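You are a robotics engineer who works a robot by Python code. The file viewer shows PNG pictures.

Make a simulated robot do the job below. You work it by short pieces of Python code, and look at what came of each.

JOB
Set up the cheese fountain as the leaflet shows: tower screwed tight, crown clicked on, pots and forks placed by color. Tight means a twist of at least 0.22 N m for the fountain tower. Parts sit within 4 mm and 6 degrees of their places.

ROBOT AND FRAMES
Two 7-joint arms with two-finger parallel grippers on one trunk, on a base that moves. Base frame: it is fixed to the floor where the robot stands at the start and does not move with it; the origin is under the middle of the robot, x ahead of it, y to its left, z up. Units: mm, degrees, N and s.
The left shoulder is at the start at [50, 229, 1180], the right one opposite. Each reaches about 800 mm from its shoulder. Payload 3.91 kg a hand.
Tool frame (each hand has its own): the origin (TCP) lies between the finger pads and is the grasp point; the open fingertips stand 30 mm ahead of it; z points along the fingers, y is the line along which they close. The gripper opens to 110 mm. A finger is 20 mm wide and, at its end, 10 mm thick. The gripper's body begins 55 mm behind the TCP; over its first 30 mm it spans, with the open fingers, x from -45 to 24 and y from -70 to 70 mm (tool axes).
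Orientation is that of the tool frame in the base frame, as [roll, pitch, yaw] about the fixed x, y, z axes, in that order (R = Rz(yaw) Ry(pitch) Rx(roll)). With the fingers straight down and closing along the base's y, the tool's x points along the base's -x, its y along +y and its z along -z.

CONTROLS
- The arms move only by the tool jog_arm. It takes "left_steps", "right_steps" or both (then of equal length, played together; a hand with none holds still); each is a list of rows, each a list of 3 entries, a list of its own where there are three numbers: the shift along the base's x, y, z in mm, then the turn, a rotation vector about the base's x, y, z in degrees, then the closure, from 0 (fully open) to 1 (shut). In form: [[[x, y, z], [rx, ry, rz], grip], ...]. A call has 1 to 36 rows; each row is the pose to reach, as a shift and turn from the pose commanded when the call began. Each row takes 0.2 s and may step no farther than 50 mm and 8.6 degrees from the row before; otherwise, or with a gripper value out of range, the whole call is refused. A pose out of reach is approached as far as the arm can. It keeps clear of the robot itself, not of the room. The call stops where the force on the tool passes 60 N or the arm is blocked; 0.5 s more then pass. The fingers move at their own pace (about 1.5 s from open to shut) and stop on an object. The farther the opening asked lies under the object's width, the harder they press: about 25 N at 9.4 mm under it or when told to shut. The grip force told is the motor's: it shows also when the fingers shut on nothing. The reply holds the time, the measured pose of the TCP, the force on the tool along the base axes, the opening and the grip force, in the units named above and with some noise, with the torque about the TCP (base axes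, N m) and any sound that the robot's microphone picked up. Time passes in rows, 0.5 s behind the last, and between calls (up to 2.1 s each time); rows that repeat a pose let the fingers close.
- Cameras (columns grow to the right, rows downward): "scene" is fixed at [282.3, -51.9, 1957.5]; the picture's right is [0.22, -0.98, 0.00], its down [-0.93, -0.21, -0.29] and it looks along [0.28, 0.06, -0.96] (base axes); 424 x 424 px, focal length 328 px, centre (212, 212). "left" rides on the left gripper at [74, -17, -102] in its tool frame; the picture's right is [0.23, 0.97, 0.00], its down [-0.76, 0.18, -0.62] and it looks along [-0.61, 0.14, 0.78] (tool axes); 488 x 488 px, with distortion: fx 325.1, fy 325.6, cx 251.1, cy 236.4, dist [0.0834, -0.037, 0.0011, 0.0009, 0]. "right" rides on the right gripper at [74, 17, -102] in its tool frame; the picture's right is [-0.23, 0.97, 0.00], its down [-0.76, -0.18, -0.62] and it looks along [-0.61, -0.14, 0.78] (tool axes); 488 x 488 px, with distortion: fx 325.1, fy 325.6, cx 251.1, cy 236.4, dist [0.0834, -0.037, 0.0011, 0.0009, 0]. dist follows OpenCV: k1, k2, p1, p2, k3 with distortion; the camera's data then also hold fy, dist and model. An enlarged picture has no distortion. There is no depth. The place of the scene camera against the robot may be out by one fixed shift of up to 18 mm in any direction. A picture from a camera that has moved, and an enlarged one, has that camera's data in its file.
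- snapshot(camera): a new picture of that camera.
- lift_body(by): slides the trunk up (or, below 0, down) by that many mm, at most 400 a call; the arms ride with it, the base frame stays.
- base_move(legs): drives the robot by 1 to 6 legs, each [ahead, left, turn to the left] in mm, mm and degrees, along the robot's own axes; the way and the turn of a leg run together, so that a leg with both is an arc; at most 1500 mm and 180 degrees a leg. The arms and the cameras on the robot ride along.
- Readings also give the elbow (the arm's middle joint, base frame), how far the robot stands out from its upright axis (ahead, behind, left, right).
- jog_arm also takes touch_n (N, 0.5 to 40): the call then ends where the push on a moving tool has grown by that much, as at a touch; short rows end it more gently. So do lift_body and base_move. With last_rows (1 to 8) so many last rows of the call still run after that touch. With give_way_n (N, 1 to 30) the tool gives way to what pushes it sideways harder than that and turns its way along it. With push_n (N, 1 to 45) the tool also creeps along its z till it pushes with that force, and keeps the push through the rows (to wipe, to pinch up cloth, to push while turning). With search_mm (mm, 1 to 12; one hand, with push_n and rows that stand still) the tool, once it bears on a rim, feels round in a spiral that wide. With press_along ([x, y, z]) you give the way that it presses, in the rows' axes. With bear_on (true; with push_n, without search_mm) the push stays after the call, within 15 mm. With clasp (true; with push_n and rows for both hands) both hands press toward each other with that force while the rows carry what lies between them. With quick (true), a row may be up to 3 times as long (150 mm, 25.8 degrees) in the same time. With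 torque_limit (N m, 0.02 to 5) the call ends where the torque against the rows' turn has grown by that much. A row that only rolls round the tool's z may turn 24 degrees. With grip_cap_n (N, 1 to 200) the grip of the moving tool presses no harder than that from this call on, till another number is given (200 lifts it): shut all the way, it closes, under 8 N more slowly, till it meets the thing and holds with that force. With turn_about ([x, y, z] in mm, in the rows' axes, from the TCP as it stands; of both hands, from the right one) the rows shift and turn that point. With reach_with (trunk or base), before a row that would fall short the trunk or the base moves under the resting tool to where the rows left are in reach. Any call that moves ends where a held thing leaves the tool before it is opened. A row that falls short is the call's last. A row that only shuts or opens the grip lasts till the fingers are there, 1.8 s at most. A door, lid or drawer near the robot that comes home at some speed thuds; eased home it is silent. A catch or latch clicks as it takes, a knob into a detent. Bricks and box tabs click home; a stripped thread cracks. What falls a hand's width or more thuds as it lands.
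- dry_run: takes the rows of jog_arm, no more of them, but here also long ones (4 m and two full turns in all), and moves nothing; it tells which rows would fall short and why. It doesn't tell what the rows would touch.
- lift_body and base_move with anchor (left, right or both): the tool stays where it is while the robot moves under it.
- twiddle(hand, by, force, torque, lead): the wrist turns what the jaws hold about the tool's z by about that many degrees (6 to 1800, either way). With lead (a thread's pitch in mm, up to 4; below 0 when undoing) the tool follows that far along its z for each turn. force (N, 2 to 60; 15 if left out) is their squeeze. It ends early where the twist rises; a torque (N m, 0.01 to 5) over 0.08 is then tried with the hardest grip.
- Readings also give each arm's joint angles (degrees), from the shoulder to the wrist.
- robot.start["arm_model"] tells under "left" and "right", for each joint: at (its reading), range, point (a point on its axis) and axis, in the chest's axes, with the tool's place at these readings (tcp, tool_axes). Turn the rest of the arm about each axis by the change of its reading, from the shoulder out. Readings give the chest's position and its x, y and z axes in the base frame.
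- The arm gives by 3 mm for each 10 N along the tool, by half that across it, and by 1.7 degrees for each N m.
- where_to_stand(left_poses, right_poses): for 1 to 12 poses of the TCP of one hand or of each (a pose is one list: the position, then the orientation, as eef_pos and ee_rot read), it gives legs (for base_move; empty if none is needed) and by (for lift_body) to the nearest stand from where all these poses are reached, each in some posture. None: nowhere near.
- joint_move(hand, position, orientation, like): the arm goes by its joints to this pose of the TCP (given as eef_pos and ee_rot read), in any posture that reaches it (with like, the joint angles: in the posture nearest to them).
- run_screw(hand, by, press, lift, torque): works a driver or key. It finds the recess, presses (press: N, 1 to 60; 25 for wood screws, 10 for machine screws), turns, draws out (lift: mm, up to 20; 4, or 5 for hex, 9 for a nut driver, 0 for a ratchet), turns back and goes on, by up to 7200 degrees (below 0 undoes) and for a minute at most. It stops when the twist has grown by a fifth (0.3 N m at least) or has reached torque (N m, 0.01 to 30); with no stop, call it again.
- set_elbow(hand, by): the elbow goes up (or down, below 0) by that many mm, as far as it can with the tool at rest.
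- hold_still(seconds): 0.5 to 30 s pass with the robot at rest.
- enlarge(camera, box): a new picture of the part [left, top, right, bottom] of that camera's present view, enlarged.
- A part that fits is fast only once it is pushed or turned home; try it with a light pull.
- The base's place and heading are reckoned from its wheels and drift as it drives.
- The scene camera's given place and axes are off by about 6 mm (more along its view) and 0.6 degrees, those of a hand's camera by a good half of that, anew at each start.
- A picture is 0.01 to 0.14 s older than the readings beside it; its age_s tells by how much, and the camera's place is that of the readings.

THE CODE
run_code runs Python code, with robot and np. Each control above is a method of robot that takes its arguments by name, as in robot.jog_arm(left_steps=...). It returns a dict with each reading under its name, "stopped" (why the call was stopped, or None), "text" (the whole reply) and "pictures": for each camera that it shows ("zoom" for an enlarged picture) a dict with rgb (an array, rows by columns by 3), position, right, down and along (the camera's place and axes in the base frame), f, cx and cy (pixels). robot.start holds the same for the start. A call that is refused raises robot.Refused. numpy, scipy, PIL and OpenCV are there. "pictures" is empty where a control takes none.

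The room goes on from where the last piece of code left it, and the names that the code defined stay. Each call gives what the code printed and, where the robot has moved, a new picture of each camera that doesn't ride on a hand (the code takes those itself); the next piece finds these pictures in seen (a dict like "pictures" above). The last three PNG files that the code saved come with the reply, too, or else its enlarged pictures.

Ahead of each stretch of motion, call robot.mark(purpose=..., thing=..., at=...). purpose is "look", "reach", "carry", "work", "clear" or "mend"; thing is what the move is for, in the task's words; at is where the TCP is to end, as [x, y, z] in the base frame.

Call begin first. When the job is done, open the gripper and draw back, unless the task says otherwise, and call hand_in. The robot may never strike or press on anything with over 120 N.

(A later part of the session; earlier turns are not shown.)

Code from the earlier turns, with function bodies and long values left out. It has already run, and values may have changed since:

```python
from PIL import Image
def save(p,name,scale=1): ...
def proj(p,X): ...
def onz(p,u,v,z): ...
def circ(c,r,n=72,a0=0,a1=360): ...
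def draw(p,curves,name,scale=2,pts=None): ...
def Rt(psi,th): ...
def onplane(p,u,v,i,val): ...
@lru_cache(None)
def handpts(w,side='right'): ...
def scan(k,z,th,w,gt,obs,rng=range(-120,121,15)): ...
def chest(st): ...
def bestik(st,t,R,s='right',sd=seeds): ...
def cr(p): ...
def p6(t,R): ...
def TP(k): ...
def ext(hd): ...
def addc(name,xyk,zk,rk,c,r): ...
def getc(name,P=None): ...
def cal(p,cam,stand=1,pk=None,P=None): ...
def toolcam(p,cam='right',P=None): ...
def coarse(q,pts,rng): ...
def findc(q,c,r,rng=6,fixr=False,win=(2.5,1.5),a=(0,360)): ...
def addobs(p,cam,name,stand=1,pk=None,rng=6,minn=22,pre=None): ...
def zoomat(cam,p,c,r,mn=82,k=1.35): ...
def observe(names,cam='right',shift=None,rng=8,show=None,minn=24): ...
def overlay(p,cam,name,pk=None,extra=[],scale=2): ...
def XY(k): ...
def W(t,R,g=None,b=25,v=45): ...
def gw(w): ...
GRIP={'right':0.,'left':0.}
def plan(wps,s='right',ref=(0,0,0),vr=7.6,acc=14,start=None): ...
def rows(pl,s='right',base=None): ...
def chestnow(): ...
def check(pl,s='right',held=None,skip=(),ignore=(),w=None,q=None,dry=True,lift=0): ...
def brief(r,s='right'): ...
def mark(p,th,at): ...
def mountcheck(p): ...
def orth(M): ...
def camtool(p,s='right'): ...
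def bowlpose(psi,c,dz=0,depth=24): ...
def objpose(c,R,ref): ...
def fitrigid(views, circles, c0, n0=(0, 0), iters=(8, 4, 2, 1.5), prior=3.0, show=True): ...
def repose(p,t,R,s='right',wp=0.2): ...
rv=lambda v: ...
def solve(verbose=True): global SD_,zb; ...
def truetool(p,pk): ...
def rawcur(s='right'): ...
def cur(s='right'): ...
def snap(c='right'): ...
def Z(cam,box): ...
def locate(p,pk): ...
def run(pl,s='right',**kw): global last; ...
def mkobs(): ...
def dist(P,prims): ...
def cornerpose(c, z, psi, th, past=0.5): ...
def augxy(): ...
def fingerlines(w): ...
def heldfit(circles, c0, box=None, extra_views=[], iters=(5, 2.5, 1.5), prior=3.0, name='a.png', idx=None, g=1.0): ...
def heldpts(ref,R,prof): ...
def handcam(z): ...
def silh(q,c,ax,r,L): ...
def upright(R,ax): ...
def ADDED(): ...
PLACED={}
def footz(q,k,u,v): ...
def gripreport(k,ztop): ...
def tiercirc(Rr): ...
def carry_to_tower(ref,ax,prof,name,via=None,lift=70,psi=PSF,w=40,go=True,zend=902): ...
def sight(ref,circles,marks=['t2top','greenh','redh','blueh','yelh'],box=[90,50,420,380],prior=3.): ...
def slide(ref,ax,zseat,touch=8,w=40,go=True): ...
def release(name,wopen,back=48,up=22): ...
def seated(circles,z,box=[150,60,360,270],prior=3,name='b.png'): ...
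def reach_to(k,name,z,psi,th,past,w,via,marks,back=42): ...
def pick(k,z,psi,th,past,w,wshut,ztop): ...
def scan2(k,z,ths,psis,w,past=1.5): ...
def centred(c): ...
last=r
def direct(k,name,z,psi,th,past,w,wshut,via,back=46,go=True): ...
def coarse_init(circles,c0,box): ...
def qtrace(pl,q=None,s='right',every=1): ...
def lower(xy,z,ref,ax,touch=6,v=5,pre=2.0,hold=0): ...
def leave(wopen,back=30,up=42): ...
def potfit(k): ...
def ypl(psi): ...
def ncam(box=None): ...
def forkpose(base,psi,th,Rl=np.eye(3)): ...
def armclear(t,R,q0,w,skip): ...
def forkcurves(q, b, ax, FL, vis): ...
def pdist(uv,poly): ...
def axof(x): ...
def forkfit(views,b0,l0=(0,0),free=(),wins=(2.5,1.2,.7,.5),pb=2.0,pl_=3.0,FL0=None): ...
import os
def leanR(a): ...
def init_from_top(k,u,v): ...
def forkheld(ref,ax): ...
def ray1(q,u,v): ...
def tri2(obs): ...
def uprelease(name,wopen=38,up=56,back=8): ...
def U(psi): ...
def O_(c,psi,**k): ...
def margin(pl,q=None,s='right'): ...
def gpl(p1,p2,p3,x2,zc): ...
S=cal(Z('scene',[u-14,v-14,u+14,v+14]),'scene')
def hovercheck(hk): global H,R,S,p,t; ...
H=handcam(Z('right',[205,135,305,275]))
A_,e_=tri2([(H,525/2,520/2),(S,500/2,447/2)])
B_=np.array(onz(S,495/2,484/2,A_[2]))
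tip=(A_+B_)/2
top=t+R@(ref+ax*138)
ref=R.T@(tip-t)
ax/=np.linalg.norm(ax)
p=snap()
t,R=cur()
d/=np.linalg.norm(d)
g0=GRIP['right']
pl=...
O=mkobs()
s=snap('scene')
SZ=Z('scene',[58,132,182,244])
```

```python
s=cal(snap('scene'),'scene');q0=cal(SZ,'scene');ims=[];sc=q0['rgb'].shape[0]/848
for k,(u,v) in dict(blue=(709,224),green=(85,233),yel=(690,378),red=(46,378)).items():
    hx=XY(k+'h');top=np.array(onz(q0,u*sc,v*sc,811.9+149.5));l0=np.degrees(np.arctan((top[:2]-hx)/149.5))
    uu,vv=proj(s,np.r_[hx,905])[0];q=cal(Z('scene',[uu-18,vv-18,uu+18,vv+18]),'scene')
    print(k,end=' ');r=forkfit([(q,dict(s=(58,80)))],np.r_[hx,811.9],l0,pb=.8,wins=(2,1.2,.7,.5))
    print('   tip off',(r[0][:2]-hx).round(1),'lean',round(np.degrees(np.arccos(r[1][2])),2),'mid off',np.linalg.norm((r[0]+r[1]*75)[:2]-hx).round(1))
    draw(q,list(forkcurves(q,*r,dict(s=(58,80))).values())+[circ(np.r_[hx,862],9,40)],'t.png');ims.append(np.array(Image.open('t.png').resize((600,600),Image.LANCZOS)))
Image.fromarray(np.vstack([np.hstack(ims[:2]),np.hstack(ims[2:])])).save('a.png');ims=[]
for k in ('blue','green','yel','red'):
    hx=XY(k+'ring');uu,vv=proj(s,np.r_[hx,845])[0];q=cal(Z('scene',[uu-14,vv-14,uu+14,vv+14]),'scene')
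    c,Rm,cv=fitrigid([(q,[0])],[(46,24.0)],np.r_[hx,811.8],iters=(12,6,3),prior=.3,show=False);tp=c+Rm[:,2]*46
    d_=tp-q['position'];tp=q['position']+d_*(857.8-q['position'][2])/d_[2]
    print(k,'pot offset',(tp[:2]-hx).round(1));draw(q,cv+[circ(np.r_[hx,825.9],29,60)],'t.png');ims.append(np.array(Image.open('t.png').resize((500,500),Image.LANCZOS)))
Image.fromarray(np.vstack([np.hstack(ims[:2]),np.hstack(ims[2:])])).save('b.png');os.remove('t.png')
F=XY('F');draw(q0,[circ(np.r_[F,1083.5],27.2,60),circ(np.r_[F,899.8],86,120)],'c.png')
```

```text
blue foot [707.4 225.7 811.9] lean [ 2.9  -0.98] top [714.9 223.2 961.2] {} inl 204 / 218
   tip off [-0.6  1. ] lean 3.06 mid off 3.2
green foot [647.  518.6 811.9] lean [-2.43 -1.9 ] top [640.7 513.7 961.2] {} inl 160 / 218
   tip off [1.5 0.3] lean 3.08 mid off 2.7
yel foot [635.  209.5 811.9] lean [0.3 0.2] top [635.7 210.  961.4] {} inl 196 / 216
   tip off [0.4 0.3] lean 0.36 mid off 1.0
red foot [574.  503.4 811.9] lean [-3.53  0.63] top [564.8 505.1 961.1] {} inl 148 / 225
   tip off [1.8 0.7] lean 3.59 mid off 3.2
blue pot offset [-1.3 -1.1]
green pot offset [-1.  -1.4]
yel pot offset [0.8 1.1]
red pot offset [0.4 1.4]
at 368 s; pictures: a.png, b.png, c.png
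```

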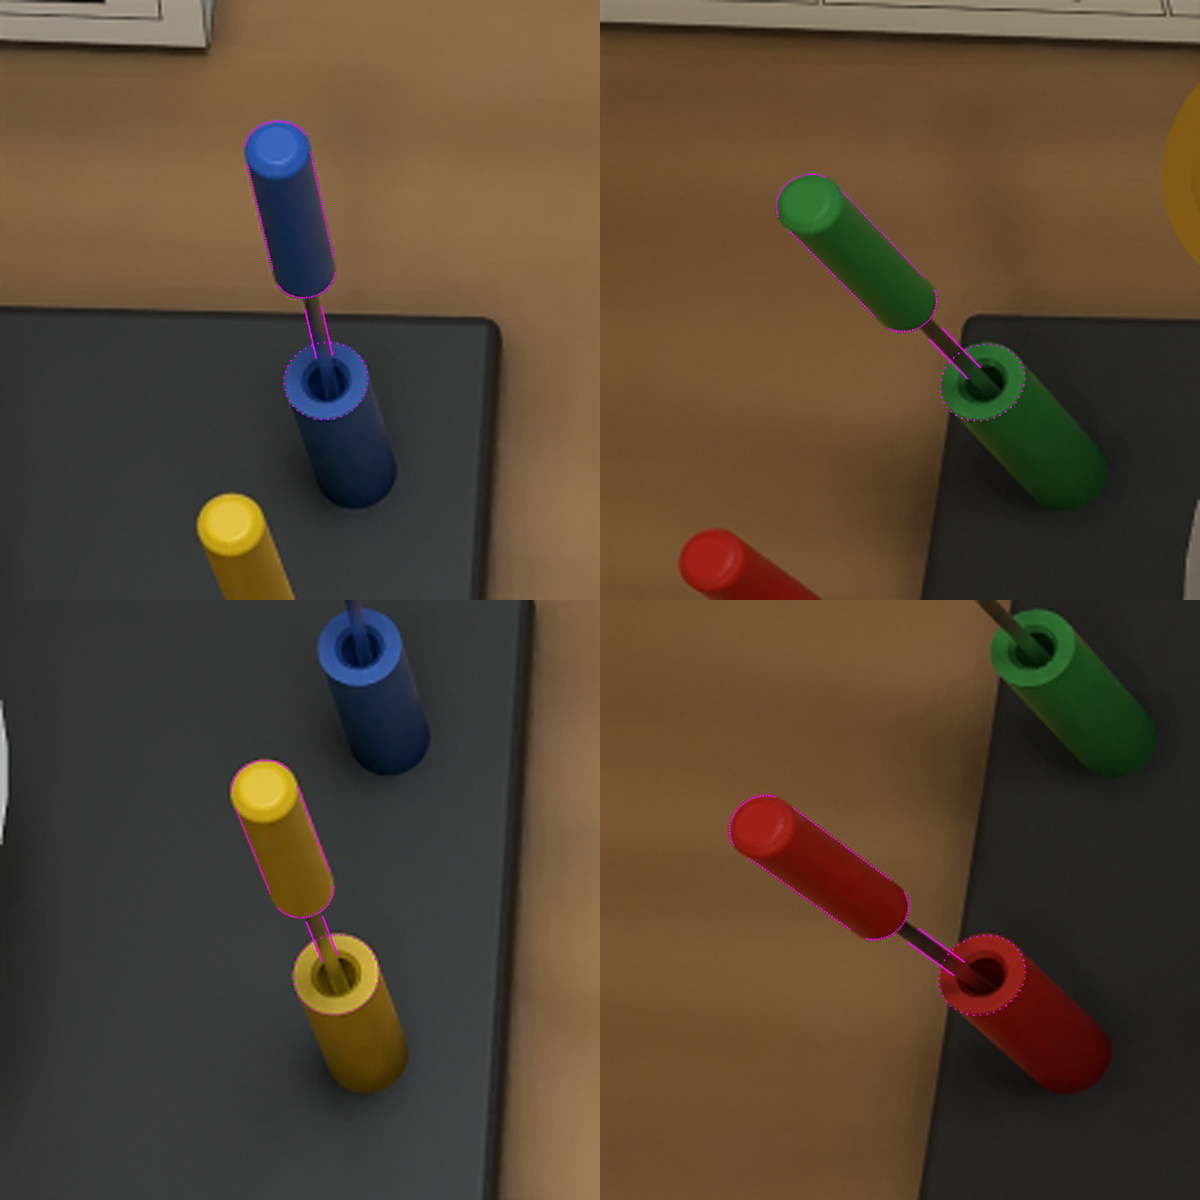

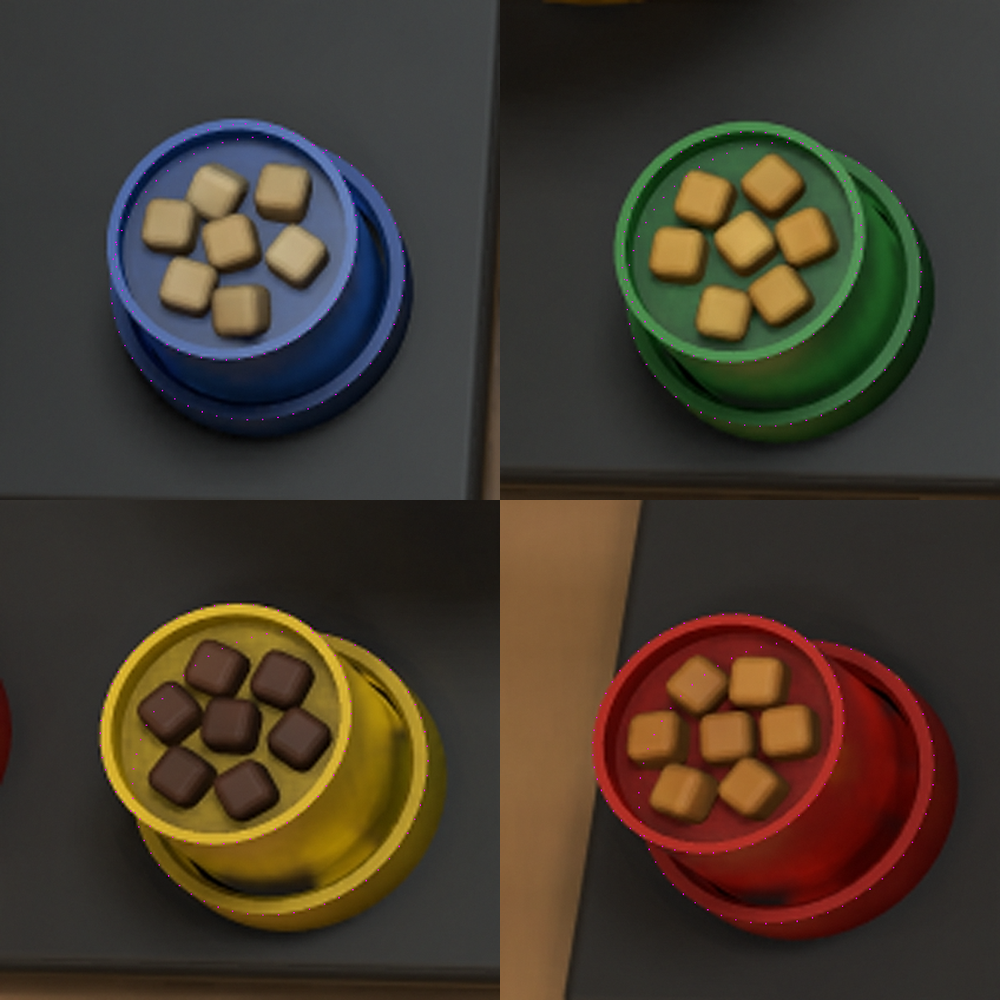

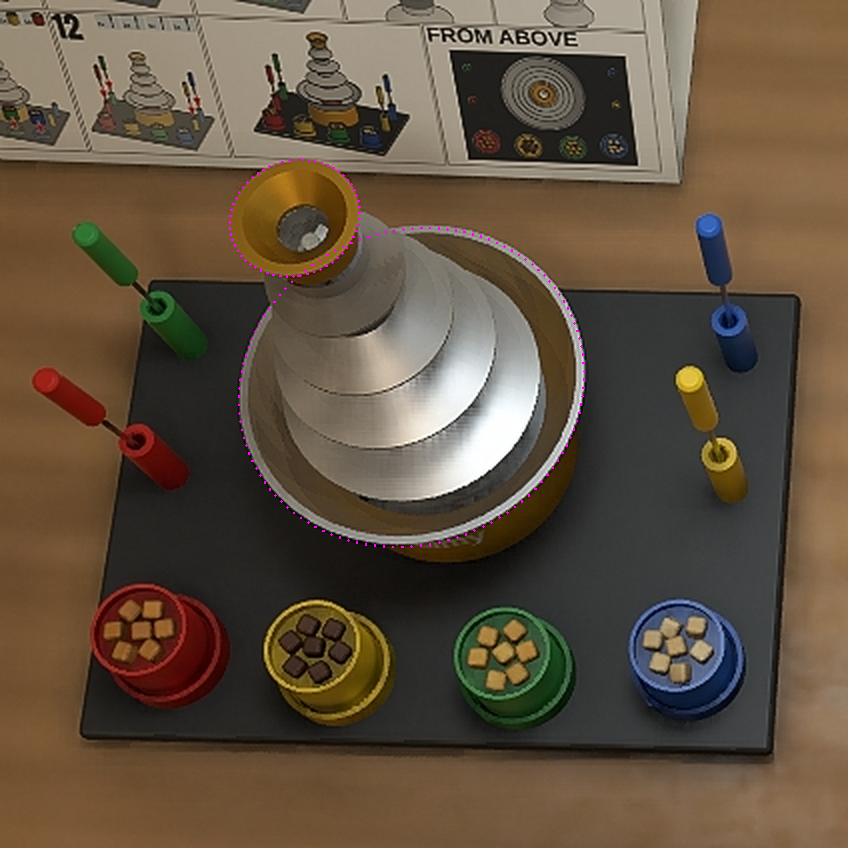

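```python
a=robot.start['pictures']['scene']['rgb'].astype(np.uint8);b_=snap('scene')['rgb'].astype(np.uint8)
Image.fromarray(np.hstack([a,b_])).resize((1696,848),Image.LANCZOS).save('a.png')
print(last['text'][:900])
```

```text
time: 368.1
left_eef_pos: [288.6, 454.6, 1204.2]
left_ee_rot: [-179.9, -0.1, -134.0]
left_wrist_force: [0.5, 0.0, 0.4]
left_ft_torque: [0.0, -0.01, -0.01]
left_width: 110.0
left_grip_force: 0.0
left_joint angles: [92.0, 40.5, -67.3, 108.4, -80.5, 112.1, -110.0]
left_elbow: [27.7, 547.4, 1276.6]
right_eef_pos: [649.1, 0.2, 1003.6]
right_ee_rot: [-179.5, -17.2, 15.0]
right_wrist_force: [-0.3, 1.0, -0.7]
right_ft_torque: [0.01, 0.01, 0.01]
right_width: 107.7
right_grip_force: 0.1
right_joint angles: [32.3, 97.7, -52.8, 130.8, 63.9, -64.4, -105.2]
right_elbow: [538.6, -290.9, 1291.8]
right joints allow a turn about the tool's z of: [270.0, -70.0]
trunk travel left (down, up): [-483.0, 20.0]
robot x, y, heading: [121.3, 47.1, 46.3]
stands out: [455.0, 295.0, 485.0, 603.0]
chest position: [122.3, 46.8, 1260.5]
chest axes: [[0.6932, 0.7207, 0.0], [-0.7207, 0.6932, 0.0], [0.0, 0.0, 1.0]]
at 368 s; pictures: a.png
```

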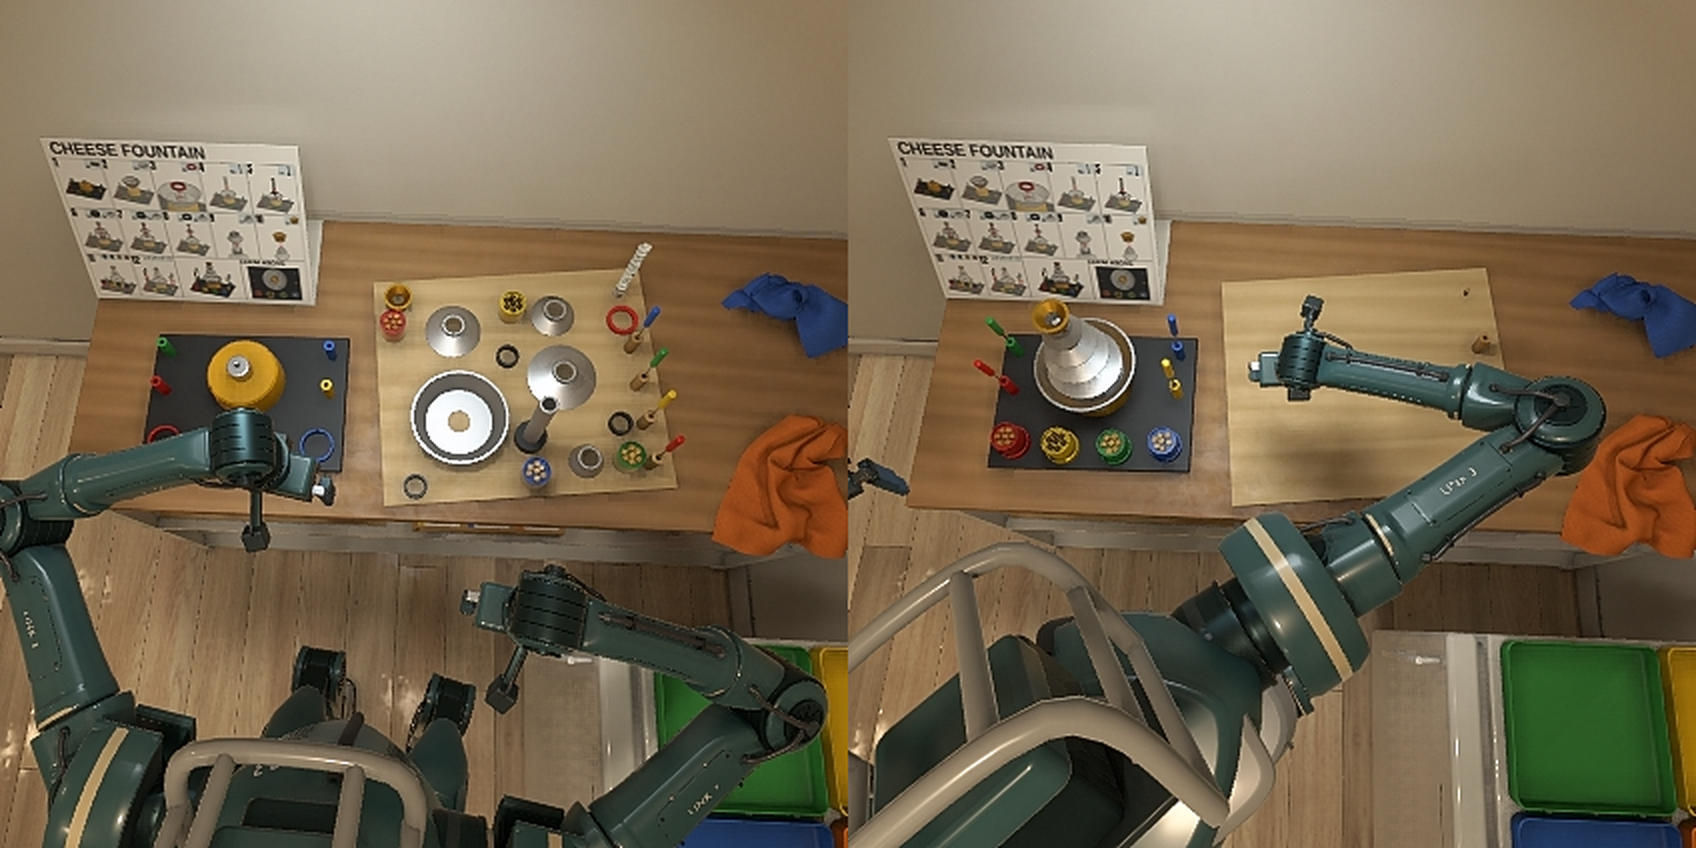

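Request:
hand_in()

```text
Handed in.
```

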